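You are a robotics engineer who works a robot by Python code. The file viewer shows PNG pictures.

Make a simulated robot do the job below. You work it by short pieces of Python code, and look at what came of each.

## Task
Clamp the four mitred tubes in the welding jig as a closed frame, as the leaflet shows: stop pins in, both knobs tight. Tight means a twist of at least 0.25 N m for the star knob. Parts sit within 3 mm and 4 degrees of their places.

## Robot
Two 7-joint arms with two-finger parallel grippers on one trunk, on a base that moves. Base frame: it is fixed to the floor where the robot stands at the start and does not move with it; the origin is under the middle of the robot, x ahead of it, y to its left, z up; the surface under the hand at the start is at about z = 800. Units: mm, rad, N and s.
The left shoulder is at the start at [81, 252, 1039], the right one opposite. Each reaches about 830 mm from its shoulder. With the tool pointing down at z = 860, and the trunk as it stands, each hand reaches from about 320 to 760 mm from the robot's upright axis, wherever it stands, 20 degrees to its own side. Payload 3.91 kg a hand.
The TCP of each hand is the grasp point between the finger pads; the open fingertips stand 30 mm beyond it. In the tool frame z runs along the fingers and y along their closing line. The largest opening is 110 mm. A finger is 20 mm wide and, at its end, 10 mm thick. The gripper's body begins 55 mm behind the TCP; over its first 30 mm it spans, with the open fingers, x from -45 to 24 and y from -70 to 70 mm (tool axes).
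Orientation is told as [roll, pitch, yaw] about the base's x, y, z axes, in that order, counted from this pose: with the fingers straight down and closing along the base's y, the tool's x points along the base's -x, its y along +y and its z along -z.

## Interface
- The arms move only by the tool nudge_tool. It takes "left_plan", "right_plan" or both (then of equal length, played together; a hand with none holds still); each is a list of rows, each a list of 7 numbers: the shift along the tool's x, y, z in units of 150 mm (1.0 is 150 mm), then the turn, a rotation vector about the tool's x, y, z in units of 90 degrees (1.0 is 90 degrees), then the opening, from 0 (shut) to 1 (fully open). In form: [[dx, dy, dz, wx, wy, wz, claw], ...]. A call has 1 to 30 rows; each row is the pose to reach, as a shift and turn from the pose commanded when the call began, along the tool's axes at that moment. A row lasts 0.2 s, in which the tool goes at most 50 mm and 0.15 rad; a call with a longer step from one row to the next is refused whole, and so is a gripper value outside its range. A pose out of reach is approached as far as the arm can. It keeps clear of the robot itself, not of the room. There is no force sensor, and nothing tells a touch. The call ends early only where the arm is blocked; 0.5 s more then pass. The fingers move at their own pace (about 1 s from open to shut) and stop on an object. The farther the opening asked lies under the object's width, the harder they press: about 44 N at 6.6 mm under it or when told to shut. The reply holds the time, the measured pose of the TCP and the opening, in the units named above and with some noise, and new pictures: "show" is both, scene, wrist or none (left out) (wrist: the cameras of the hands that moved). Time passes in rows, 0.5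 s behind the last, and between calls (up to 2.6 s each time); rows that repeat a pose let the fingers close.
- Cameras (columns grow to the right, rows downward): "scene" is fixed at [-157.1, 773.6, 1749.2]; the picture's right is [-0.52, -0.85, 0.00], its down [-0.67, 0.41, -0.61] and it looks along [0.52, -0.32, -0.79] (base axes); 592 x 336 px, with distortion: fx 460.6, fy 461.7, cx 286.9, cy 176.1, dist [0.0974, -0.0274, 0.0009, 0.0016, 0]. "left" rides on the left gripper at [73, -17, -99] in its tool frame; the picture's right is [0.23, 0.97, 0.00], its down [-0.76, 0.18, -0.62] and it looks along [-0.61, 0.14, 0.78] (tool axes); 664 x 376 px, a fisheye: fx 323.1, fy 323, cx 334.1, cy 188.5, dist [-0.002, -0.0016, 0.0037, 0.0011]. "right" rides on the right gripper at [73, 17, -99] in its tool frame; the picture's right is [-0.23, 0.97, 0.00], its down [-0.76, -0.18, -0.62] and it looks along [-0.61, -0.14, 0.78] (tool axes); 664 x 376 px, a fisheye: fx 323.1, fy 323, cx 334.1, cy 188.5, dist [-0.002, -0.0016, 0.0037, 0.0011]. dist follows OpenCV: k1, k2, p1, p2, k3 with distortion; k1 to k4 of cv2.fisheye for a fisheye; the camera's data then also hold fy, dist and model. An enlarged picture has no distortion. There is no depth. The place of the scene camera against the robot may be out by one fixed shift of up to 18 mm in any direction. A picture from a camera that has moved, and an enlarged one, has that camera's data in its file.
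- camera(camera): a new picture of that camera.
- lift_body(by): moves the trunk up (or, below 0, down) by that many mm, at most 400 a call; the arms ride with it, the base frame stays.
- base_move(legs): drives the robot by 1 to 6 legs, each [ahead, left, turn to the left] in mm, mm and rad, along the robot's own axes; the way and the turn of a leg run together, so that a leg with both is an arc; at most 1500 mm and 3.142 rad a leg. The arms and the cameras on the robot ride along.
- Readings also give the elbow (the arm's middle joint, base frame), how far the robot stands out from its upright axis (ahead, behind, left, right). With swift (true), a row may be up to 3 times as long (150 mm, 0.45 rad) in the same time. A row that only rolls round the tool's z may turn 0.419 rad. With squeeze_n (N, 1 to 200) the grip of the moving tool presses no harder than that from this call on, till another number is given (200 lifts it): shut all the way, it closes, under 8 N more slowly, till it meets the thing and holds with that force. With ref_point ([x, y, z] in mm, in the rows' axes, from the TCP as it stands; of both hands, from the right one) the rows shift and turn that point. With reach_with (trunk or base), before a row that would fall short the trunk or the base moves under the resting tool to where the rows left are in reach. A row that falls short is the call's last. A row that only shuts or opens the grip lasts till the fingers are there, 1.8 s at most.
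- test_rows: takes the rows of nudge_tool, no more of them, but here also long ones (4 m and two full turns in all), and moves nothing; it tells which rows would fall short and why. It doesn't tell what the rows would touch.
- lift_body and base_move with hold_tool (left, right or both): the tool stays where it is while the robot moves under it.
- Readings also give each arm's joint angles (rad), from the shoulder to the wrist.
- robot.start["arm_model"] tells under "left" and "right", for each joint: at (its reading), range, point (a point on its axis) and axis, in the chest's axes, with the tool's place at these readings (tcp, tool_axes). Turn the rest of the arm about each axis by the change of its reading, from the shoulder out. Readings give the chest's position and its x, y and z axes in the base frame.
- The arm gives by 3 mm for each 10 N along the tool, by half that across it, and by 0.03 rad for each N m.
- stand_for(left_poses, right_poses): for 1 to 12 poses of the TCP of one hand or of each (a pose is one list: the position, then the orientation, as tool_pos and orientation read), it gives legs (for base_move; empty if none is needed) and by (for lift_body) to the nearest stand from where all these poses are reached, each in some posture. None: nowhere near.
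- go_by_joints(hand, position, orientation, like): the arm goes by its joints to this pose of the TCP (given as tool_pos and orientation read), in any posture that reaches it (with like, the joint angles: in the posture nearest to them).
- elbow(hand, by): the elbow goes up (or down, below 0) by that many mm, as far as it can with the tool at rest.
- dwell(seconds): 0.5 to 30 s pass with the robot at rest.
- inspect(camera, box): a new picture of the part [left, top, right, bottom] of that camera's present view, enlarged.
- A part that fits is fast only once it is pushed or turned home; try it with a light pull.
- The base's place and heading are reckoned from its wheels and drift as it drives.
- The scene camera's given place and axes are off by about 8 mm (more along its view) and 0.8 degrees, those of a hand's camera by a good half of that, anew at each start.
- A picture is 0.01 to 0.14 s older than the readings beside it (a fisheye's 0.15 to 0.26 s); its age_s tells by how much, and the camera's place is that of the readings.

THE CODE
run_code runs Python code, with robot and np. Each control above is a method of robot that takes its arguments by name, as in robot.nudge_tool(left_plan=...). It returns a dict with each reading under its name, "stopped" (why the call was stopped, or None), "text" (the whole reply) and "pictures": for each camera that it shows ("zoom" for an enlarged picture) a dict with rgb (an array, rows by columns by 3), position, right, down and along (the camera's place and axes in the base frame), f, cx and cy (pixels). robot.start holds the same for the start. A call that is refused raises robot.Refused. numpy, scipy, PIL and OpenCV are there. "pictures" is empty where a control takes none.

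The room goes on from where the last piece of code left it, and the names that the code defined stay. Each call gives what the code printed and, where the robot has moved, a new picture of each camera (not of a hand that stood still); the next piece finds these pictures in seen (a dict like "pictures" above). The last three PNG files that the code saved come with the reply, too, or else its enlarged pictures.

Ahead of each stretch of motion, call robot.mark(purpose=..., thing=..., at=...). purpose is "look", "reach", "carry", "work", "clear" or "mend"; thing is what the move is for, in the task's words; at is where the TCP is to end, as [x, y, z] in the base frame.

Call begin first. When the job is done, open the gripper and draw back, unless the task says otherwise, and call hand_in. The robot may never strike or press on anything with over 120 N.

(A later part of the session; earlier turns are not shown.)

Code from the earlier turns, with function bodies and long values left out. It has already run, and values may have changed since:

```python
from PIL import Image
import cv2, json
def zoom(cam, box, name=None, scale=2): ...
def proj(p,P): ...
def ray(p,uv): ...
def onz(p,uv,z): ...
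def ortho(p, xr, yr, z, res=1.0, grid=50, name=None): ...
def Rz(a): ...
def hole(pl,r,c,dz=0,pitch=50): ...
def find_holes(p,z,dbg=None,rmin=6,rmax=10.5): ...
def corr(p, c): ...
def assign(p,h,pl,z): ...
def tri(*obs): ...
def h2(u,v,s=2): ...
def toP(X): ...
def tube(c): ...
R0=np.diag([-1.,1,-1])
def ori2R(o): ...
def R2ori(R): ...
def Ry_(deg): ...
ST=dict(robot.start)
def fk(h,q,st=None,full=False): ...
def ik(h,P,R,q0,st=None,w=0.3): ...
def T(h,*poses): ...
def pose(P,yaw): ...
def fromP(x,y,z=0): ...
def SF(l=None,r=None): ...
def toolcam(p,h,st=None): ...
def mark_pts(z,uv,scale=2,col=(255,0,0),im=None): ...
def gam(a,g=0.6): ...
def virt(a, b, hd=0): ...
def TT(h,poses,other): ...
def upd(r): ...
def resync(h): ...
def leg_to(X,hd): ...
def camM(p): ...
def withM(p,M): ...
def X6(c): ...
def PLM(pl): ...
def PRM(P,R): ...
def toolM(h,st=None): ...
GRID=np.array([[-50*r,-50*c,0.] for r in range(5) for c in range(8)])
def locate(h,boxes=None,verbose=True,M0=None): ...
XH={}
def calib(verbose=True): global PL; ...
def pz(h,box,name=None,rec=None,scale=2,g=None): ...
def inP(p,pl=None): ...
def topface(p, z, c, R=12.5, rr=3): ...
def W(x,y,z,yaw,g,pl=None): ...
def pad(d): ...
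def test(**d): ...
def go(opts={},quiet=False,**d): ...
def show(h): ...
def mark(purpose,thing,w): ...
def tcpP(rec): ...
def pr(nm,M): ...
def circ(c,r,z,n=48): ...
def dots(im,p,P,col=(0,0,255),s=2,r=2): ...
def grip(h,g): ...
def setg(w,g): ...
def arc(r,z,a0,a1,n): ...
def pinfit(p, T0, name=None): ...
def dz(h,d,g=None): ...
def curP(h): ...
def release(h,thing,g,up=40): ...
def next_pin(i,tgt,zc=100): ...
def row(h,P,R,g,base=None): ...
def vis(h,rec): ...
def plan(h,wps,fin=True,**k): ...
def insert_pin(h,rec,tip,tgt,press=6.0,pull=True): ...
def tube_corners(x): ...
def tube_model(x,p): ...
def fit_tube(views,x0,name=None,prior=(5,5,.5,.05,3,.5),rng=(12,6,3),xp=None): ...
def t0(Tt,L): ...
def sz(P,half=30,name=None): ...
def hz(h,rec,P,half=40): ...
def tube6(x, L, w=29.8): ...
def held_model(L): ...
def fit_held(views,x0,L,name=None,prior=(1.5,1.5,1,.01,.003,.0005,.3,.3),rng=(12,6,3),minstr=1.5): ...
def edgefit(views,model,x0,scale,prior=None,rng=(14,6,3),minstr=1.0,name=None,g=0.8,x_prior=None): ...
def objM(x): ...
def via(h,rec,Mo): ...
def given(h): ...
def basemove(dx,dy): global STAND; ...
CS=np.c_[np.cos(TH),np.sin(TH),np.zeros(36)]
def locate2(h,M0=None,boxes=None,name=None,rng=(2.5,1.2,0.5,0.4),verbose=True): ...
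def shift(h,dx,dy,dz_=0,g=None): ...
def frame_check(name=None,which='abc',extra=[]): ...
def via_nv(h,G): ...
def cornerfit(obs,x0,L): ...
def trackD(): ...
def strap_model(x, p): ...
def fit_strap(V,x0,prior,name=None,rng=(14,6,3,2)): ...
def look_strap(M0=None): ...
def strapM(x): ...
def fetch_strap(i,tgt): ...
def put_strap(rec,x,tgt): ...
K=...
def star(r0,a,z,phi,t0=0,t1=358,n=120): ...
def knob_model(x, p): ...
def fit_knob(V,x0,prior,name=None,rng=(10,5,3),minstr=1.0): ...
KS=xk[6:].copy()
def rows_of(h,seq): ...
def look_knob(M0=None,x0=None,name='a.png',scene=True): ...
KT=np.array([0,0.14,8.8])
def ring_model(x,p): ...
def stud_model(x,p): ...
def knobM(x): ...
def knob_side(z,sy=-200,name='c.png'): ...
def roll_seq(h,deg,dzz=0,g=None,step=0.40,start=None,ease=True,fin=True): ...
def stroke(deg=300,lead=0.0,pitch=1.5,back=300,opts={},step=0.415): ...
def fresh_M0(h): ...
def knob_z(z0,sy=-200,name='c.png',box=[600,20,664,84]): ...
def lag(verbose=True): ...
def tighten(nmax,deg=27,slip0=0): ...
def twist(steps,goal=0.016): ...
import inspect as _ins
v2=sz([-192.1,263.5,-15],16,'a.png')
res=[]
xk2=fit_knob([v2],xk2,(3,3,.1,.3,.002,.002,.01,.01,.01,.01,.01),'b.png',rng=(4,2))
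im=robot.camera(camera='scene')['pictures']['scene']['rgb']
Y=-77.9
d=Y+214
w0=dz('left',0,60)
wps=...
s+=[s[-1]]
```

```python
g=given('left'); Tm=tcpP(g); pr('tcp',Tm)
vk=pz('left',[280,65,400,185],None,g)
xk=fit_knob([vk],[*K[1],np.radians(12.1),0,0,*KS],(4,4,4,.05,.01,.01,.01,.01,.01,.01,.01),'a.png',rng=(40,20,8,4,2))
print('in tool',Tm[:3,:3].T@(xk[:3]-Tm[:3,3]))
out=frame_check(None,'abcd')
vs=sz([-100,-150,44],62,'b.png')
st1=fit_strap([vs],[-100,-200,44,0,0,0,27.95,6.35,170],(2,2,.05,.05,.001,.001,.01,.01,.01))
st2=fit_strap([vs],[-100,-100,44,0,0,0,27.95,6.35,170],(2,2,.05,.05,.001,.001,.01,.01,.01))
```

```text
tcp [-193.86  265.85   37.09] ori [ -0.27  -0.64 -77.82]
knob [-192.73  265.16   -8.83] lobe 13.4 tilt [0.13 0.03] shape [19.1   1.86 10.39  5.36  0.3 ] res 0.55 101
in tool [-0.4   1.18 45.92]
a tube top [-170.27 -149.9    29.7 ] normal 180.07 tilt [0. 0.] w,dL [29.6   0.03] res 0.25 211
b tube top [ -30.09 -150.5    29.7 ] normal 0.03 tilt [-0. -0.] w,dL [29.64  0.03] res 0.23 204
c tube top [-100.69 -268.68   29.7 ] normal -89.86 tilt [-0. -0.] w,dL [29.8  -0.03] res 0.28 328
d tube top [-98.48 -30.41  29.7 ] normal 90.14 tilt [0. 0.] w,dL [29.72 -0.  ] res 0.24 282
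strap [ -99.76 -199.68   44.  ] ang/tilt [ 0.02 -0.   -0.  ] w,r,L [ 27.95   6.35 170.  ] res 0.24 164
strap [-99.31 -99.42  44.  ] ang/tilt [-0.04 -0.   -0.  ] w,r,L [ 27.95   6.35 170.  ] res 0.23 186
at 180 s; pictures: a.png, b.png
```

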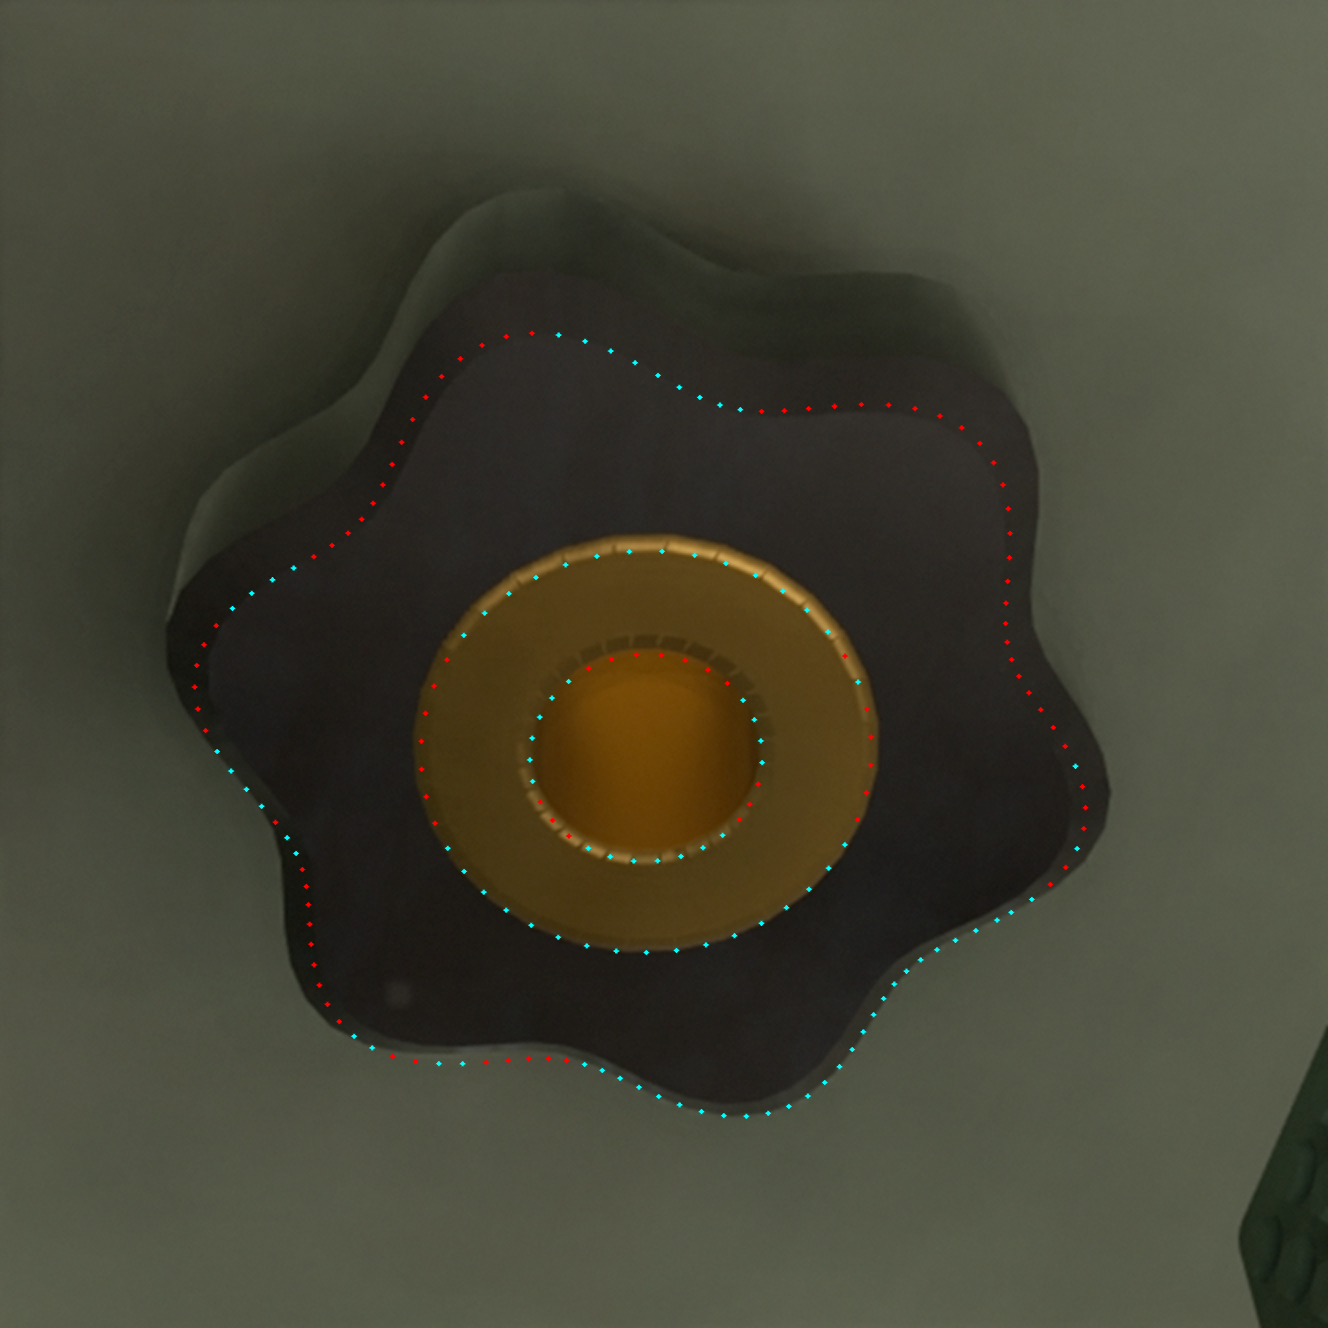

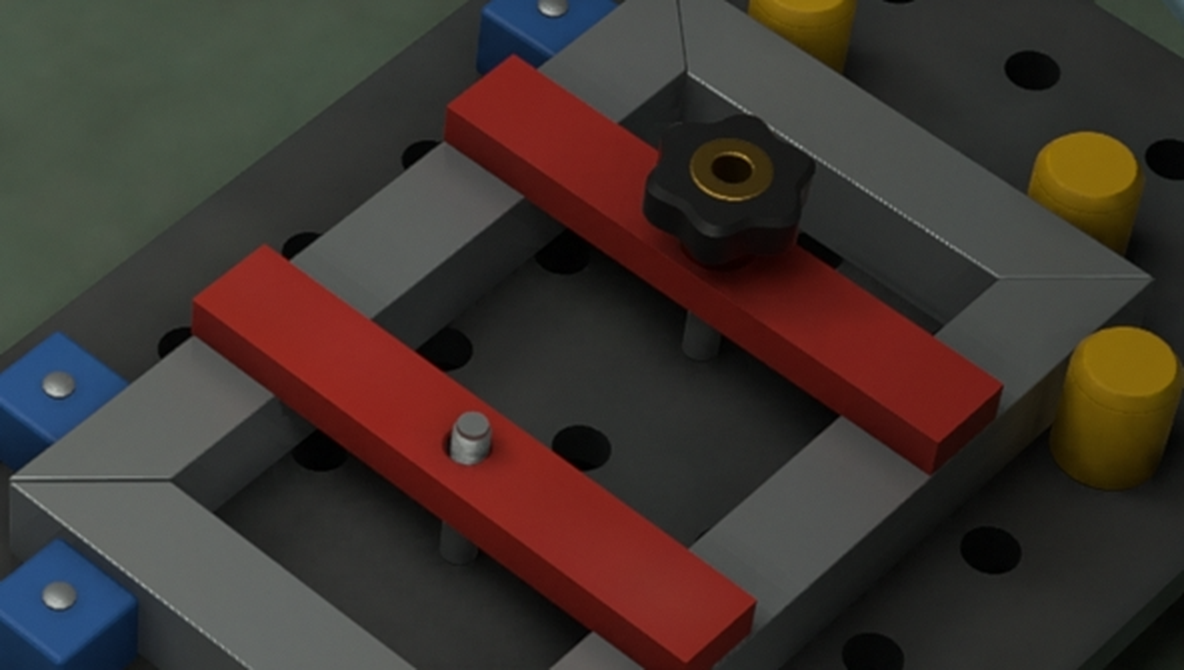

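```python
xk=fit_knob([vk],[*K[1],np.radians(12.1),0,0,*KS],(4,4,.3,.05,.005,.005,.01,.01,.01,.01,.01),None,rng=(30,12,6,3,2))
tx,ty=(xk[:2]+K[1][:2])/2
e=Tm[:3,3]-curP('left')[0]; print('err',e,tx,ty)
w=W(tx-0.5*e[0],ty-0.5*e[1],-2.5,Y,60)
s=plan('left',[w],step=25); s+=[setg(w,0)]
mark('reach','star knob',w)
r=go(left=s)
g=given('left'); Tm=tcpP(g); pr('tcp',Tm)
vk=pz('left',[255,80,415,240],None,g); ax=-Tm[:3,2]
xk=fit_knob([vk],[*(Tm[:3,3]+Tm[:3,:3]@KT),np.radians(12.1),-ax[1],ax[0],*KS],(3,3,3,.05,.01,.01,.01,.01,.01,.01,.01),'a.png',rng=(30,16,8,4,2))
print('in tool',Tm[:3,:3].T@(xk[:3]-Tm[:3,3]))
```

```text
knob [-191.94  263.6   -12.66] lobe 12.0 tilt [0.12 0.12] shape [19.09  1.86 10.39  5.36  0.3 ] res 0.27 173
err [-2.04  2.37 -0.91] -191.87779114800838 263.5418698694993
left t=182.2 P [-193.02  262.86   -3.64] ori [ -0.17  -0.52 -77.87] gap 38.5 err [-2.16  0.51 -1.14] q [ 2.08  1.48 -1.54  2.13  1.55 -1.53 -0.7 ]
tcp [-192.03  263.82   -2.56] ori [ -0.24  -0.6  -77.89]
knob [-191.62  262.24  -11.84] lobe 12.0 tilt [-0.15  0.13] shape [19.1   1.86 10.39  5.36  0.3 ] res 0.25 159
in tool [-1.54  0.11  9.3 ]
at 182 s; pictures: scene, left, a.png
```

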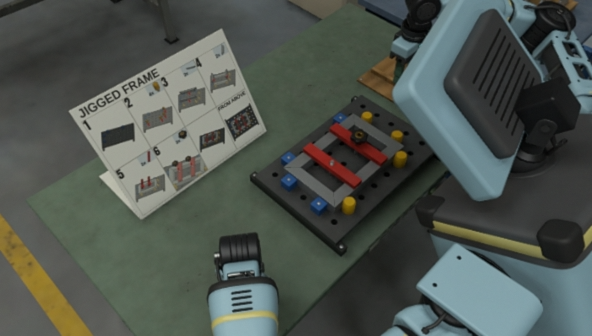

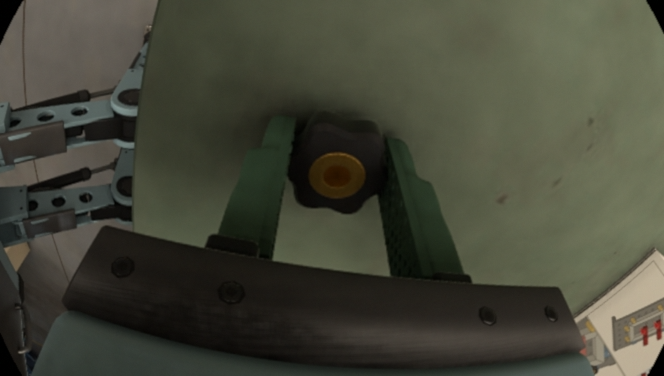

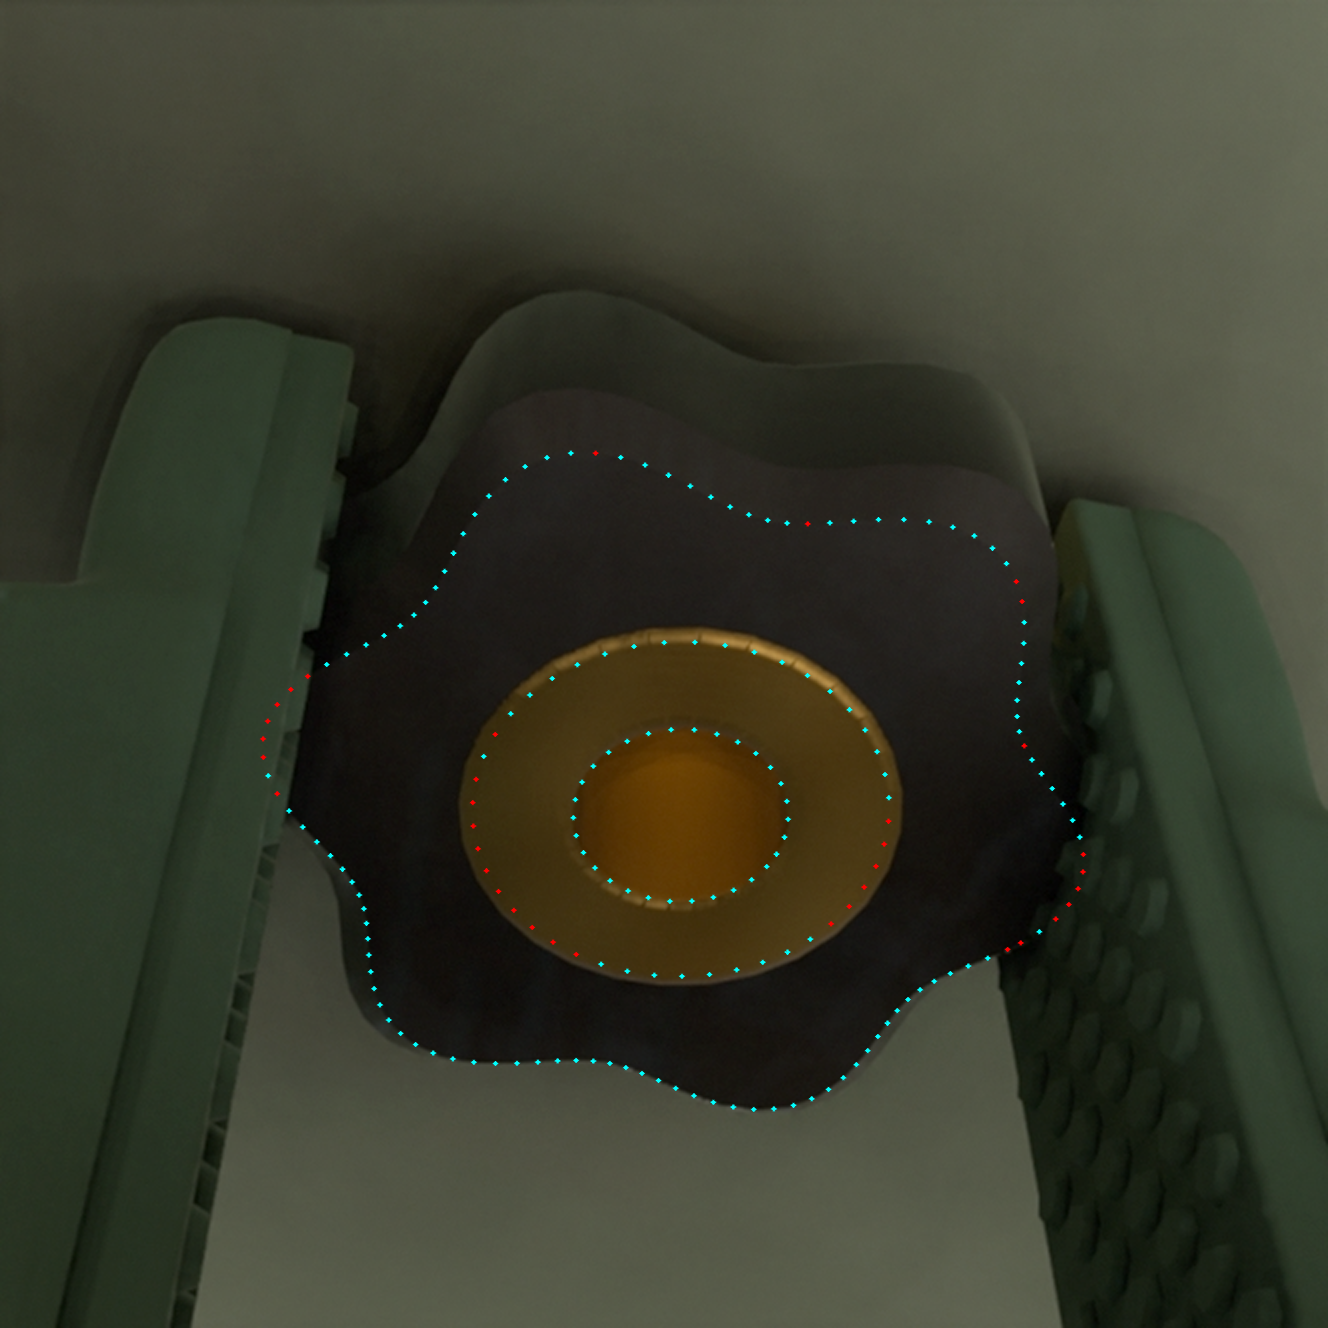

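```python
KT=np.array([-1.5,0.11,9.3])
o=Rz(np.radians(80))@R0@KT
wps=[W(-190,262,50,Y+12,0),W(-150,100,122,Y+80,0),W(-100-o[0],-100-o[1],128,74,0),W(-100-o[0],-100-o[1],99,80,0)]
s=plan('left',wps,step=40,astep=0.14); s+=[s[-1]]
print(len(s),test(left=s))
mark('carry','star knob',s[-1])
r=go(left=s)
def look_knob2(name='a.png',M0=None):
    rec=locate2('left',M0=M0,rng=(4,2,1,.5,.4),name='b.png'); Tm=tcpP(rec)
    vk=pz('left',[255,80,415,240],None,rec); e=R2ori(Tm[:3,:3])
    x0=np.r_[Tm[:3,3]+Tm[:3,:3]@KT,e[2]+np.radians(30)]
    ax=-Tm[:3,2]
    x=fit_knob([vk],[*x0,-ax[1],ax[0],*KS],(2,2,2,.05,.006,.006,.01,.01,.01,.01,.01),name,rng=(24,16,8,4,2))
    print('   in tool',Tm[:3,:3].T@(x[:3]-Tm[:3,3]),'rel lobe %.2f'%np.degrees(x[3]-e[2]))
    return rec,x
rec,xk=look_knob2()
```

```text
24 every row is in reach
left t=187.1 P [-101.02 -100.78   98.46] ori [-0.23  0.23 79.87] gap 38.5 err [-0.87  0.71 -0.54] q [ 2.41  0.37 -1.63  1.7   1.81 -1.57  2.72]
left rims 11 pts 239 inl 0.83 r 8.12 sd [0.07 0.07 0.03] shift from given [-0.63 -0.45  0.74]
  tcp [-100.28 -101.84   99.6 ] ori [-0.05 -0.18 79.86]
knob [-100.1  -100.18   90.29] lobe 109.7 tilt [-0.1   0.06] shape [19.1   1.86 10.39  5.36  0.3 ] res 0.44 173
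   in tool [-1.63  0.12  9.32] rel lobe 29.88
at 187 s; pictures: scene, left, b.png, a.png
```

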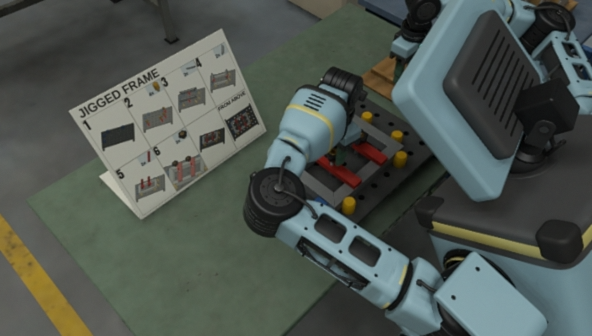

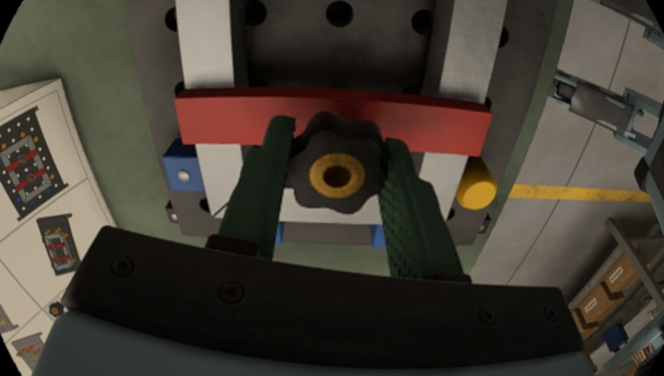

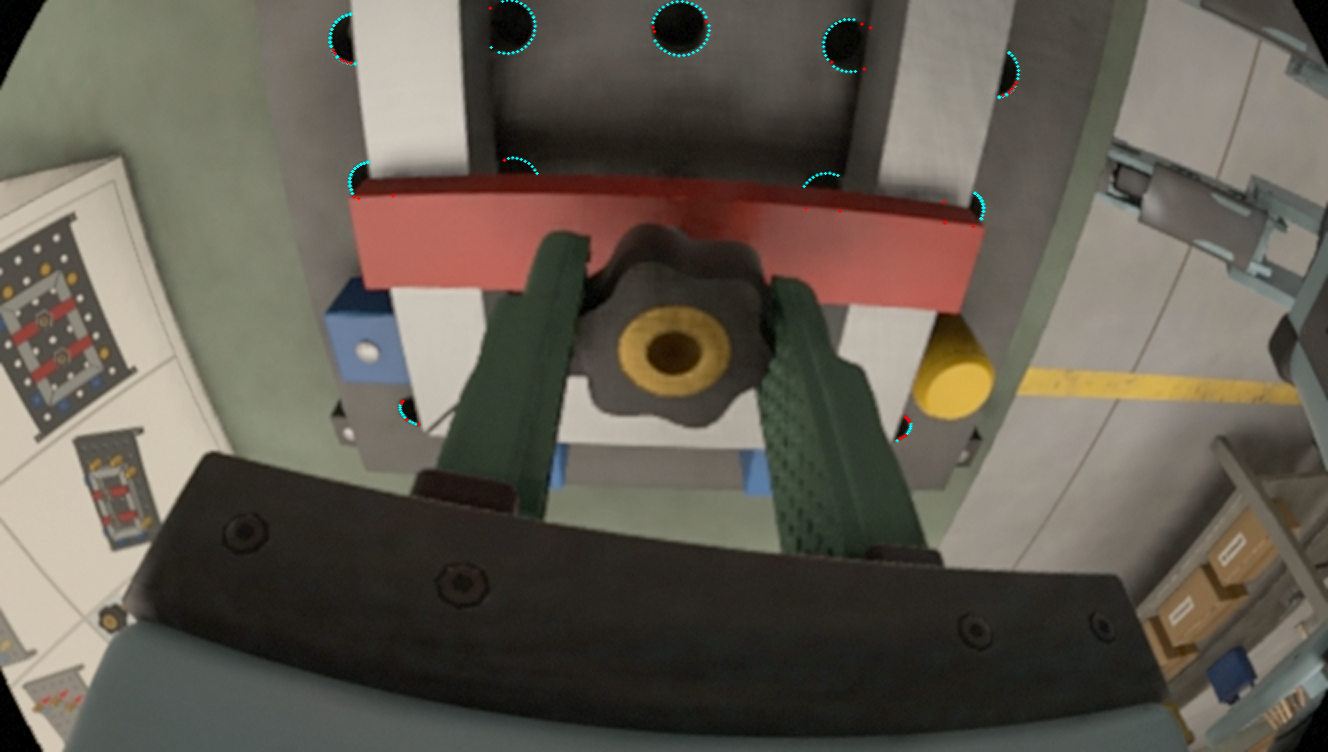

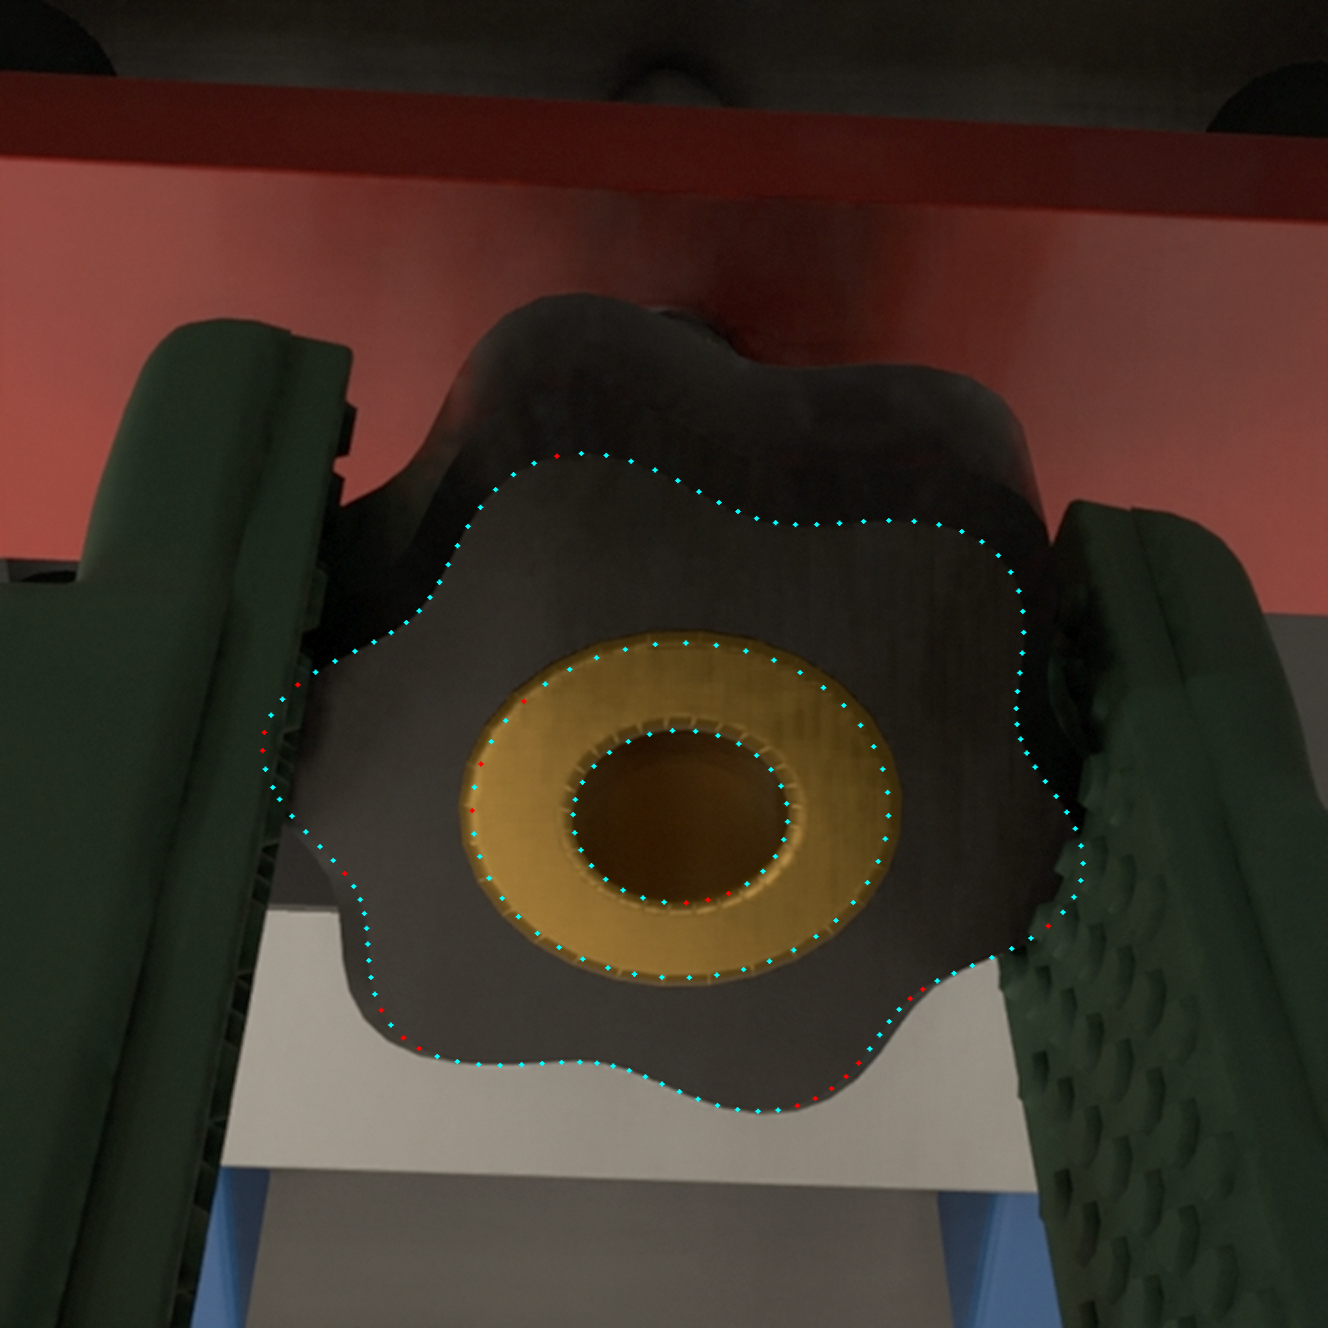

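```python
KT=np.array([-1.6,0.12,9.3])
vis('left',rec)
w=shift('left',-100-xk[0],-100-xk[1],77.3-xk[2])
s=plan('left',[w],step=5); s+=[s[-1]]
mark('carry','star knob',w)
r=go(left=s)
rec,xk=look_knob2()
```

```text
left t=188.6 P [-100.27 -101.98   85.96] ori [-0.23  0.17 80.27] gap 38.5 err [-0.09 -0.33 -0.65] q [ 2.4   0.37 -1.64  1.71  1.79 -1.56  2.73]
left rims 11 pts 226 inl 0.88 r 8.11 sd [0.07 0.07 0.03] shift from given [ 0.72 -0.   -0.66]
  tcp [-100.23 -101.36   87.2 ] ori [-0.09 -0.11 80.28]
knob [-100.06  -99.99   78.01] lobe 110.2 tilt [ 0.17 -0.02] shape [19.1   1.86 10.39  5.36  0.3 ] res 0.44 169
   in tool [-1.36  0.08  9.19] rel lobe 29.90
at 189 s; pictures: scene, left, b.png, a.png
```

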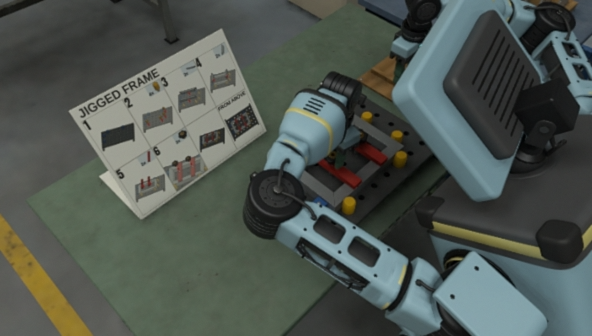

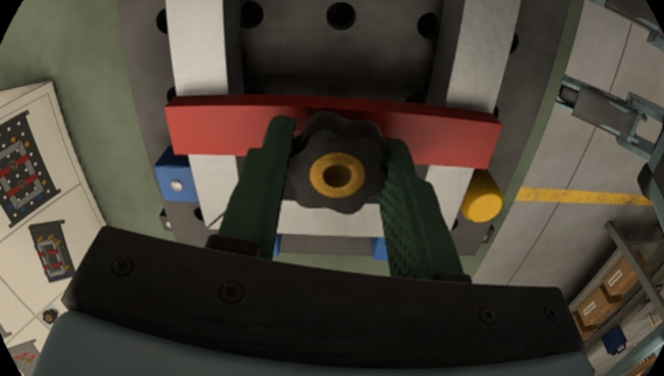

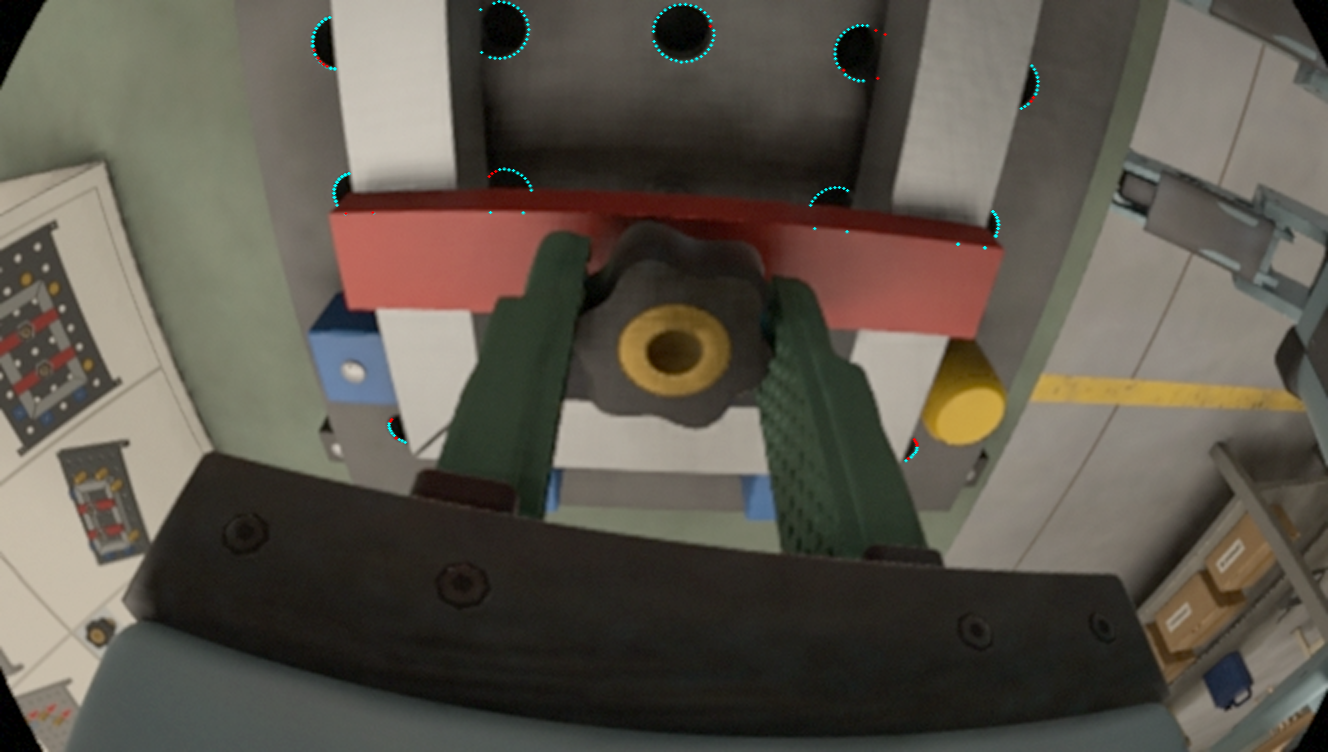

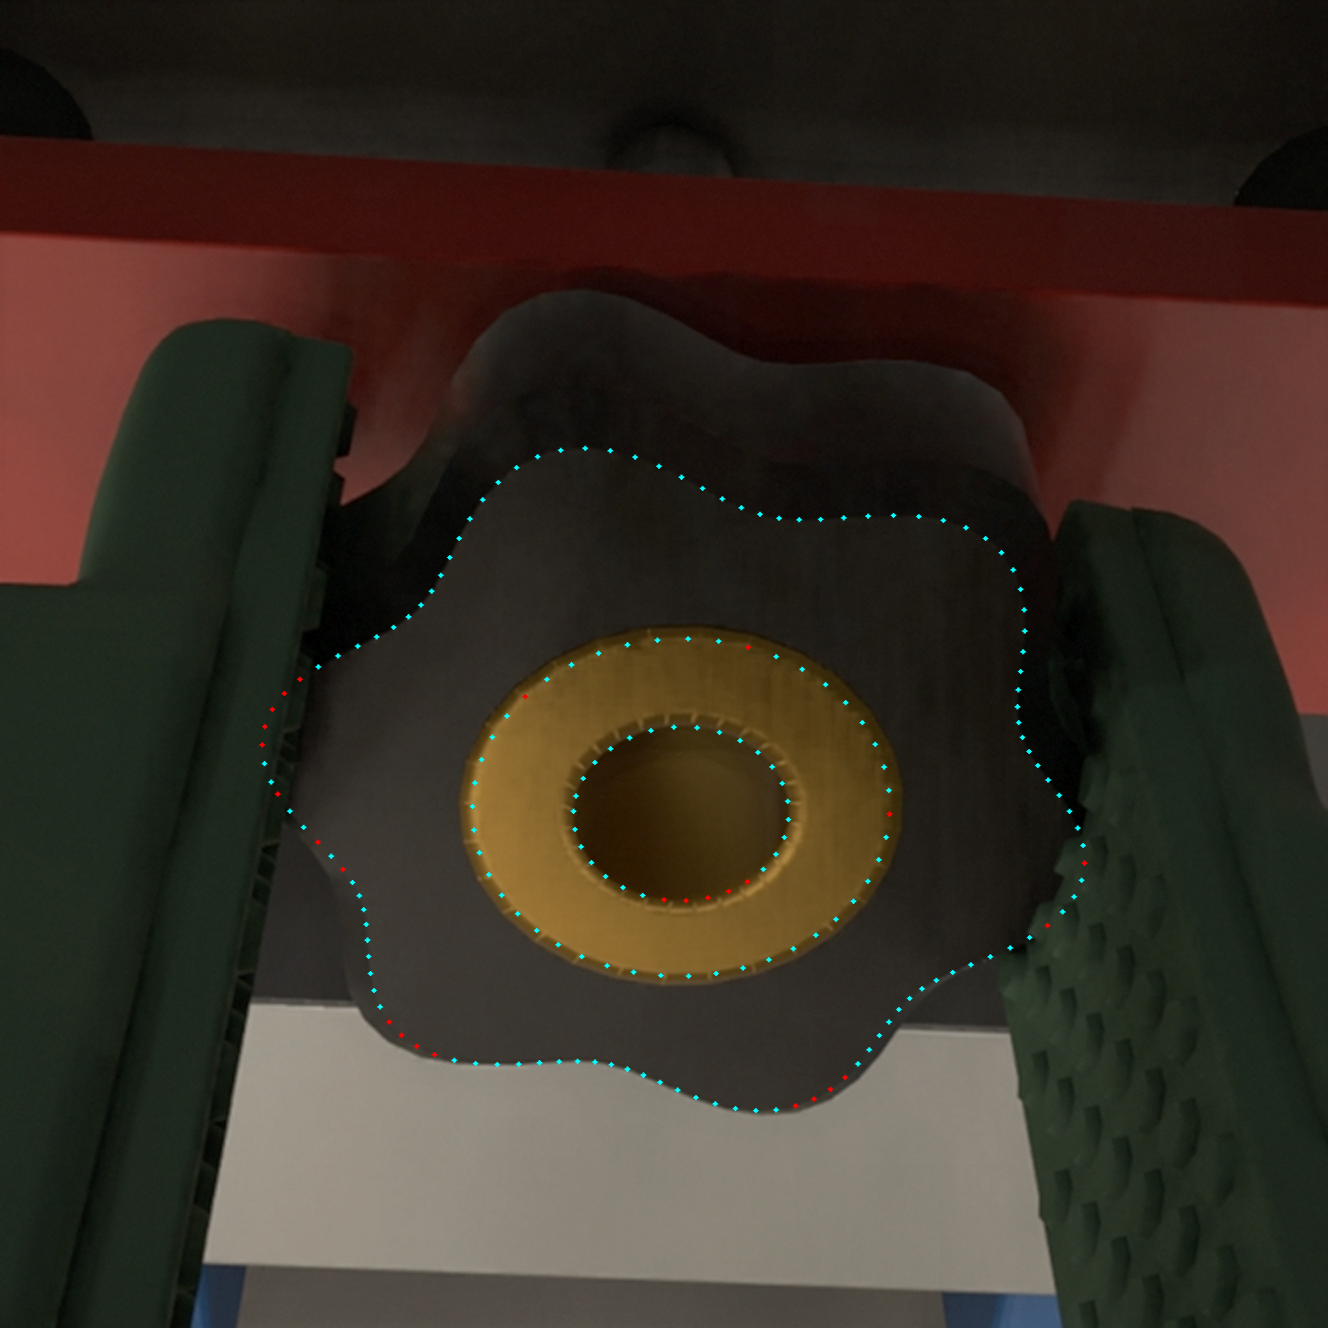

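```python
KT=np.array([-1.4,0.1,9.2]); off=np.array([-1.4,0.1,0])
w0=dz('left',-1.3)
ax0=w0[0]+w0[1]@off
s=[w0]+[(ax0-R@off+[0,0,P[2]-w0[0][2]],R,g_) for P,R,g_ in roll_seq('left',-300,-1.0,start=w0,step=0.36)]
s+=[s[-1]]
print(len(s),test(left=s))
mark('work','star knob',s[-1])
r=go(left=s)
rec,xk=look_knob2()
```

```text
18 every row is in reach
left t=192.4 P [ -99.87 -101.56   84.56] ori [ -0.11  -0.11 140.26] gap 38.5 err [-0.97 -0.48  0.25] q [ 2.2   0.36 -1.41  1.7   1.64 -1.74 -2.48]
few 2
Traceback (most recent call last):
  File "code97", line 9, in <module>
    rec,xk=look_knob2()
           ~~~~~~~~~~^^
  File "code95", line 9, in look_knob2
    rec=locate2('left',M0=M0,rng=(4,2,1,.5,.4),name='b.png'); Tm=tcpP(rec)
                                                                 ~~~~^^^^^
  File "code21", line 2, in tcpP
    def tcpP(rec): return rec['M']@inv(XH[rec['h']])
                          ~~~^^^^^
TypeError: 'NoneType' object is not subscriptable
at 192 s; pictures: scene, left, 775_zoom.png, 776_zoom.png, 777_zoom.png
```

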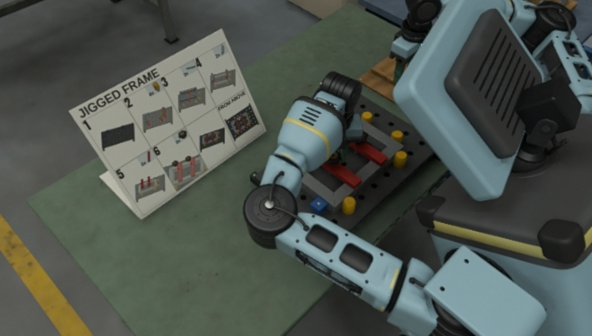

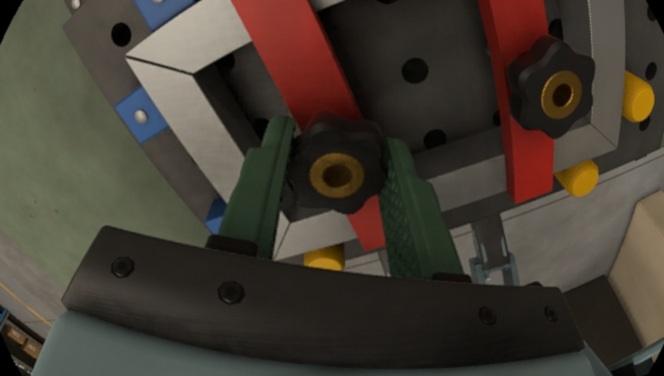

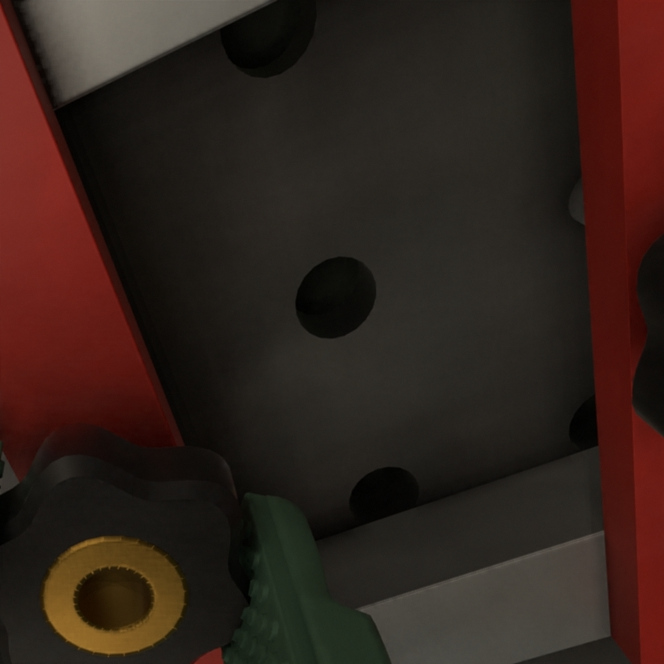

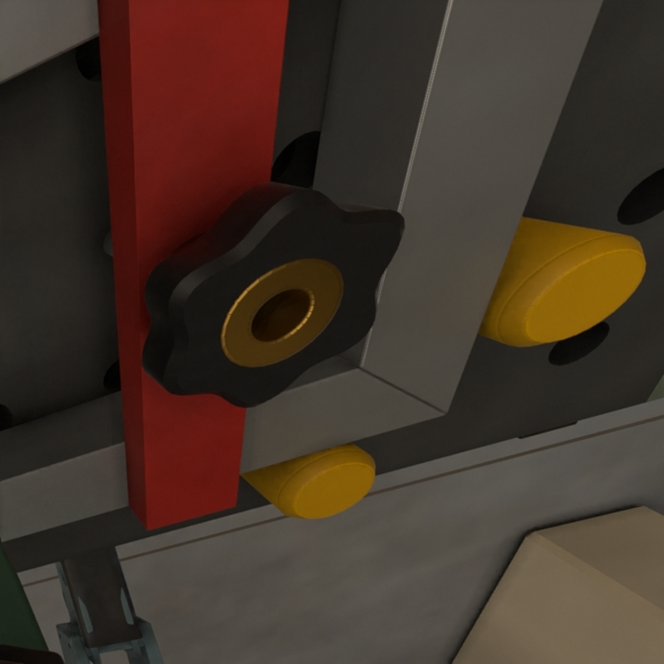

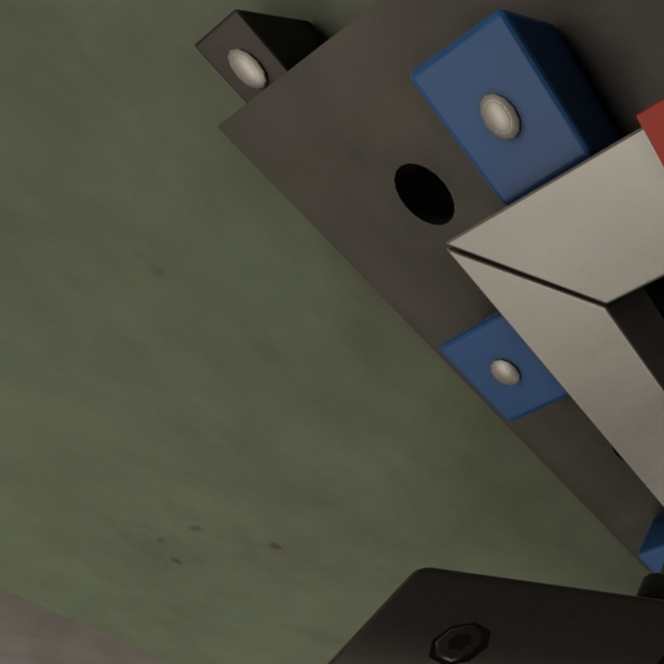

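```python
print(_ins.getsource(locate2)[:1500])
g=given('left'); pr('given',tcpP(g))
rec=locate2('left',rng=(6,4,2,1,.5,.4),name='b.png')
```

```text
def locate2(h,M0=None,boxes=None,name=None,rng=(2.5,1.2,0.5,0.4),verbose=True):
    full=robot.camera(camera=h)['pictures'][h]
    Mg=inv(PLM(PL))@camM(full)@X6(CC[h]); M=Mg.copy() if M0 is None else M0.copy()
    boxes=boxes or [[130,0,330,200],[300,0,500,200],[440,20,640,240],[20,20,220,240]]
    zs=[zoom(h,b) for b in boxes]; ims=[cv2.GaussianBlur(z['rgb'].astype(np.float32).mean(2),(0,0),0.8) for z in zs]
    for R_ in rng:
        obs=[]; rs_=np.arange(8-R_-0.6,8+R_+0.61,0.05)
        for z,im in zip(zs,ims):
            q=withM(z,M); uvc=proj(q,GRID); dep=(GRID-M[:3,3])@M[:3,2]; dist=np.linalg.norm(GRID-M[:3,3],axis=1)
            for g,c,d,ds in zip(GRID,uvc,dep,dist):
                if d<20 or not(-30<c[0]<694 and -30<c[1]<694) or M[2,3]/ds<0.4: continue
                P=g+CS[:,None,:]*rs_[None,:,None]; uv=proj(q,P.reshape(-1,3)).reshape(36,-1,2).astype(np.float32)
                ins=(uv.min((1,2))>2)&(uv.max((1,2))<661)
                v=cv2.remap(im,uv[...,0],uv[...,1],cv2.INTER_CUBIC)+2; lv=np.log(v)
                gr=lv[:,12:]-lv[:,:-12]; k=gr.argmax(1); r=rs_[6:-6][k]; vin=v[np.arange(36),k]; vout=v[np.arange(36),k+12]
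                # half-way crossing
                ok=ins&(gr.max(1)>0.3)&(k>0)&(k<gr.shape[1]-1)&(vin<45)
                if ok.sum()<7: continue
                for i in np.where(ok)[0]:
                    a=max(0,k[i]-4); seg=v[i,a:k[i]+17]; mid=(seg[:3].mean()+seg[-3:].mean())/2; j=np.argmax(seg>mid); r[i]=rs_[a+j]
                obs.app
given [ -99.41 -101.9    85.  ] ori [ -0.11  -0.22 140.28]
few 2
at 192 s; pictures: 782_zoom.png, 783_zoom.png, 784_zoom.png
```

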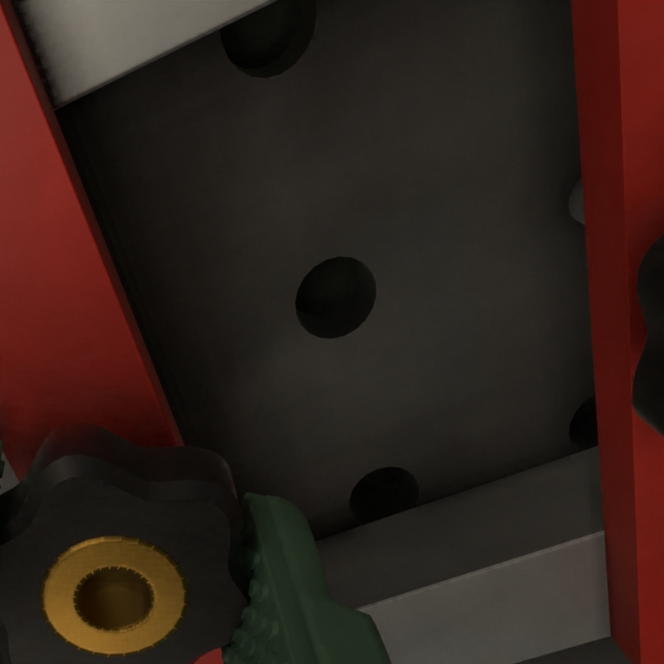

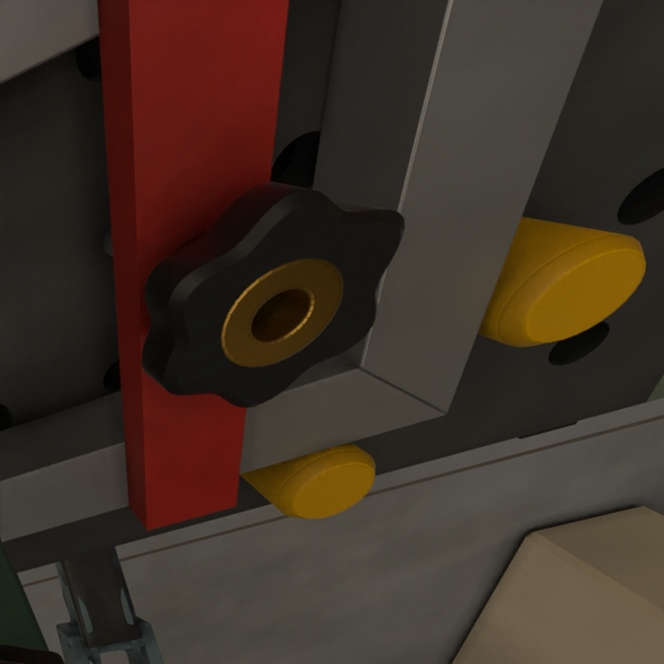

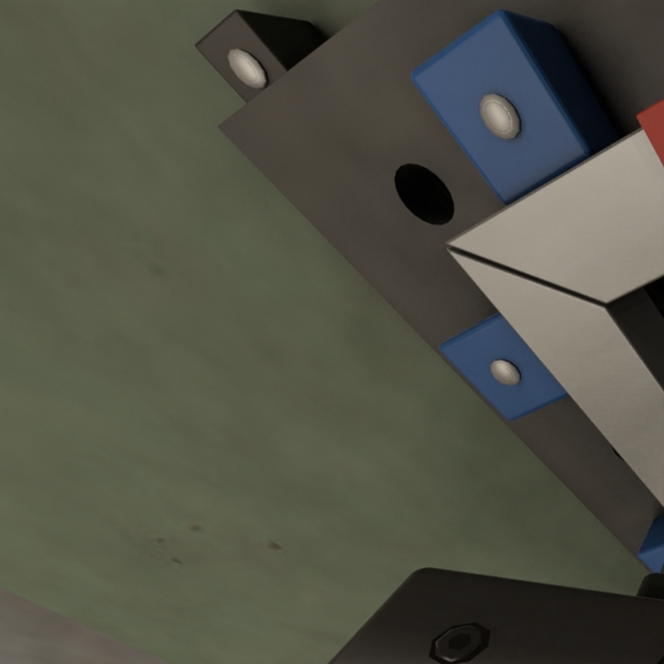

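```python
def seedM(ztop):
    g=given('left'); Tm=tcpP(g).copy()
    Tm[:3,3]=np.array([-100,-100,ztop])-Tm[:3,:3]@KT
    return Tm@XH['left']
M0=seedM(76.7)
im=cv2.resize(gam(g['full']['rgb'],.7),None,fx=2,fy=2,interpolation=cv2.INTER_CUBIC)
for gg in GRID:
    if (gg-M0[:3,3])@M0[:3,2]>20: dots(im,withM(g['full'],M0),gg+CS*8,(0,255,255),2,1)
Image.fromarray(im).save('a.png')
rec=locate2('left',M0=M0,rng=(2.5,1.2,.6,.4),name='b.png')
```

```text
few 2
at 192 s; pictures: a.png
```

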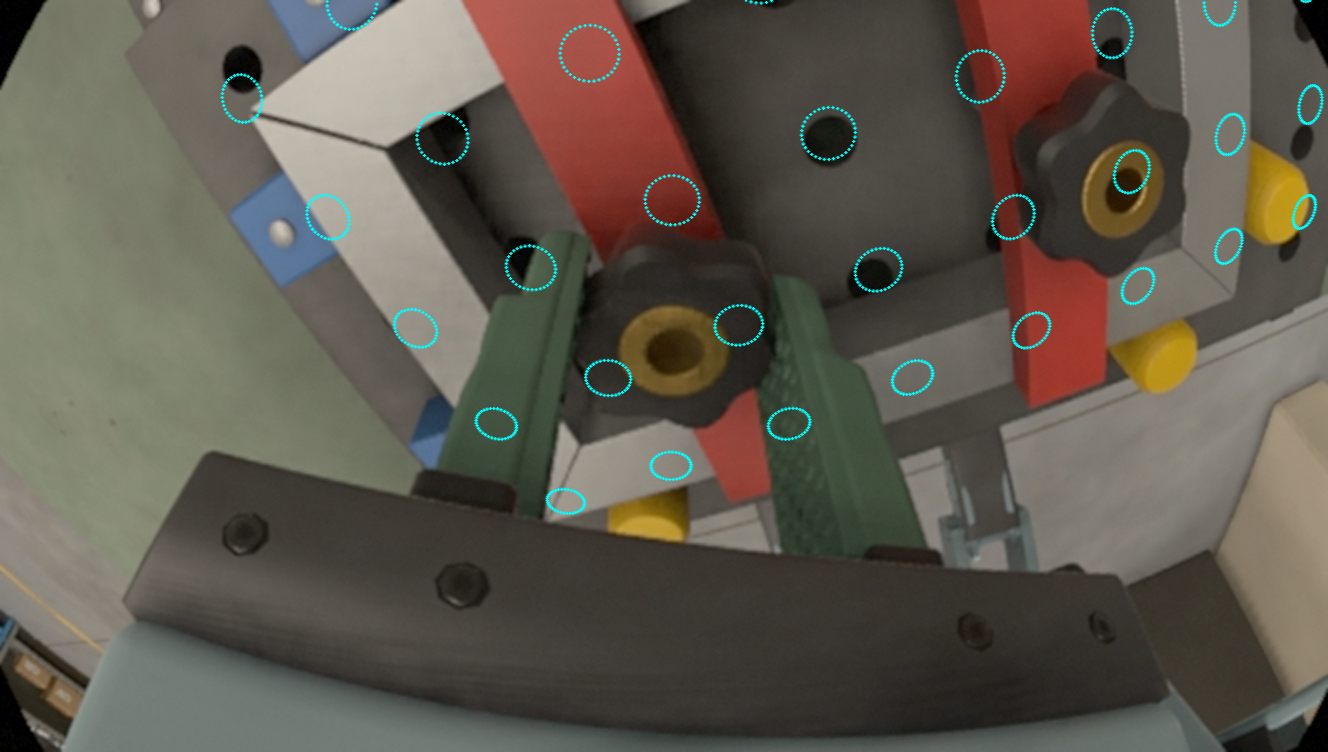

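```python
best=None
for d in (3,4,5,6):
    Tm=tcpP(g).copy(); Tm[:3,:3]=Rz(np.radians(d))@Tm[:3,:3]; Tm[:3,3]=np.array([-100,-100,76.7])-Tm[:3,:3]@KT
    rec=locate2('left',M0=Tm@XH['left'],rng=(4,2,1,.5,.4))
    if rec: break
print('cmd',curP('left'))
w=dz('left',4.3)
s=plan('left',[w],step=3); s+=[s[-1]]
mark('work','star knob',w)
r=go(left=s)
rec,xk=look_knob2(M0=seedM(76.8))
print('cmd',curP('left'))
```

```text
left rims 4 pts 57 inl 0.77 r 8.06 sd [0.2  0.34 0.28] shift from given [3.03 1.71 0.08]
  tcp [ -96.52 -100.9    84.94] ori [ -0.02  -0.09 140.68]
cmd (array([ -98.9 , -101.08,   84.32]), np.float64(139.85826445117257))
left t=193.6 P [ -99.87 -101.56   84.56] ori [ -0.11  -0.11 140.26] gap 38.5 err [-0.97 -0.48 -4.05] q [ 2.2   0.36 -1.41  1.7   1.64 -1.74 -2.48]
left rims 11 pts 234 inl 0.89 r 8.09 sd [0.03 0.11 0.05] shift from given [0.26 1.57 0.85]
  tcp [ -99.1  -100.66   85.7 ] ori [  0.06  -0.13 140.2 ]
knob [-100.3   -99.81   76.53] lobe 170.2 tilt [-0.03  0.13] shape [19.1   1.86 10.39  5.36  0.3 ] res 0.31 154
   in tool [-1.44  0.11  9.18] rel lobe 29.96
cmd (array([ -98.9 , -101.08,   88.62]), np.float64(139.85826445117254))
at 194 s; pictures: scene, b.png, a.png
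```

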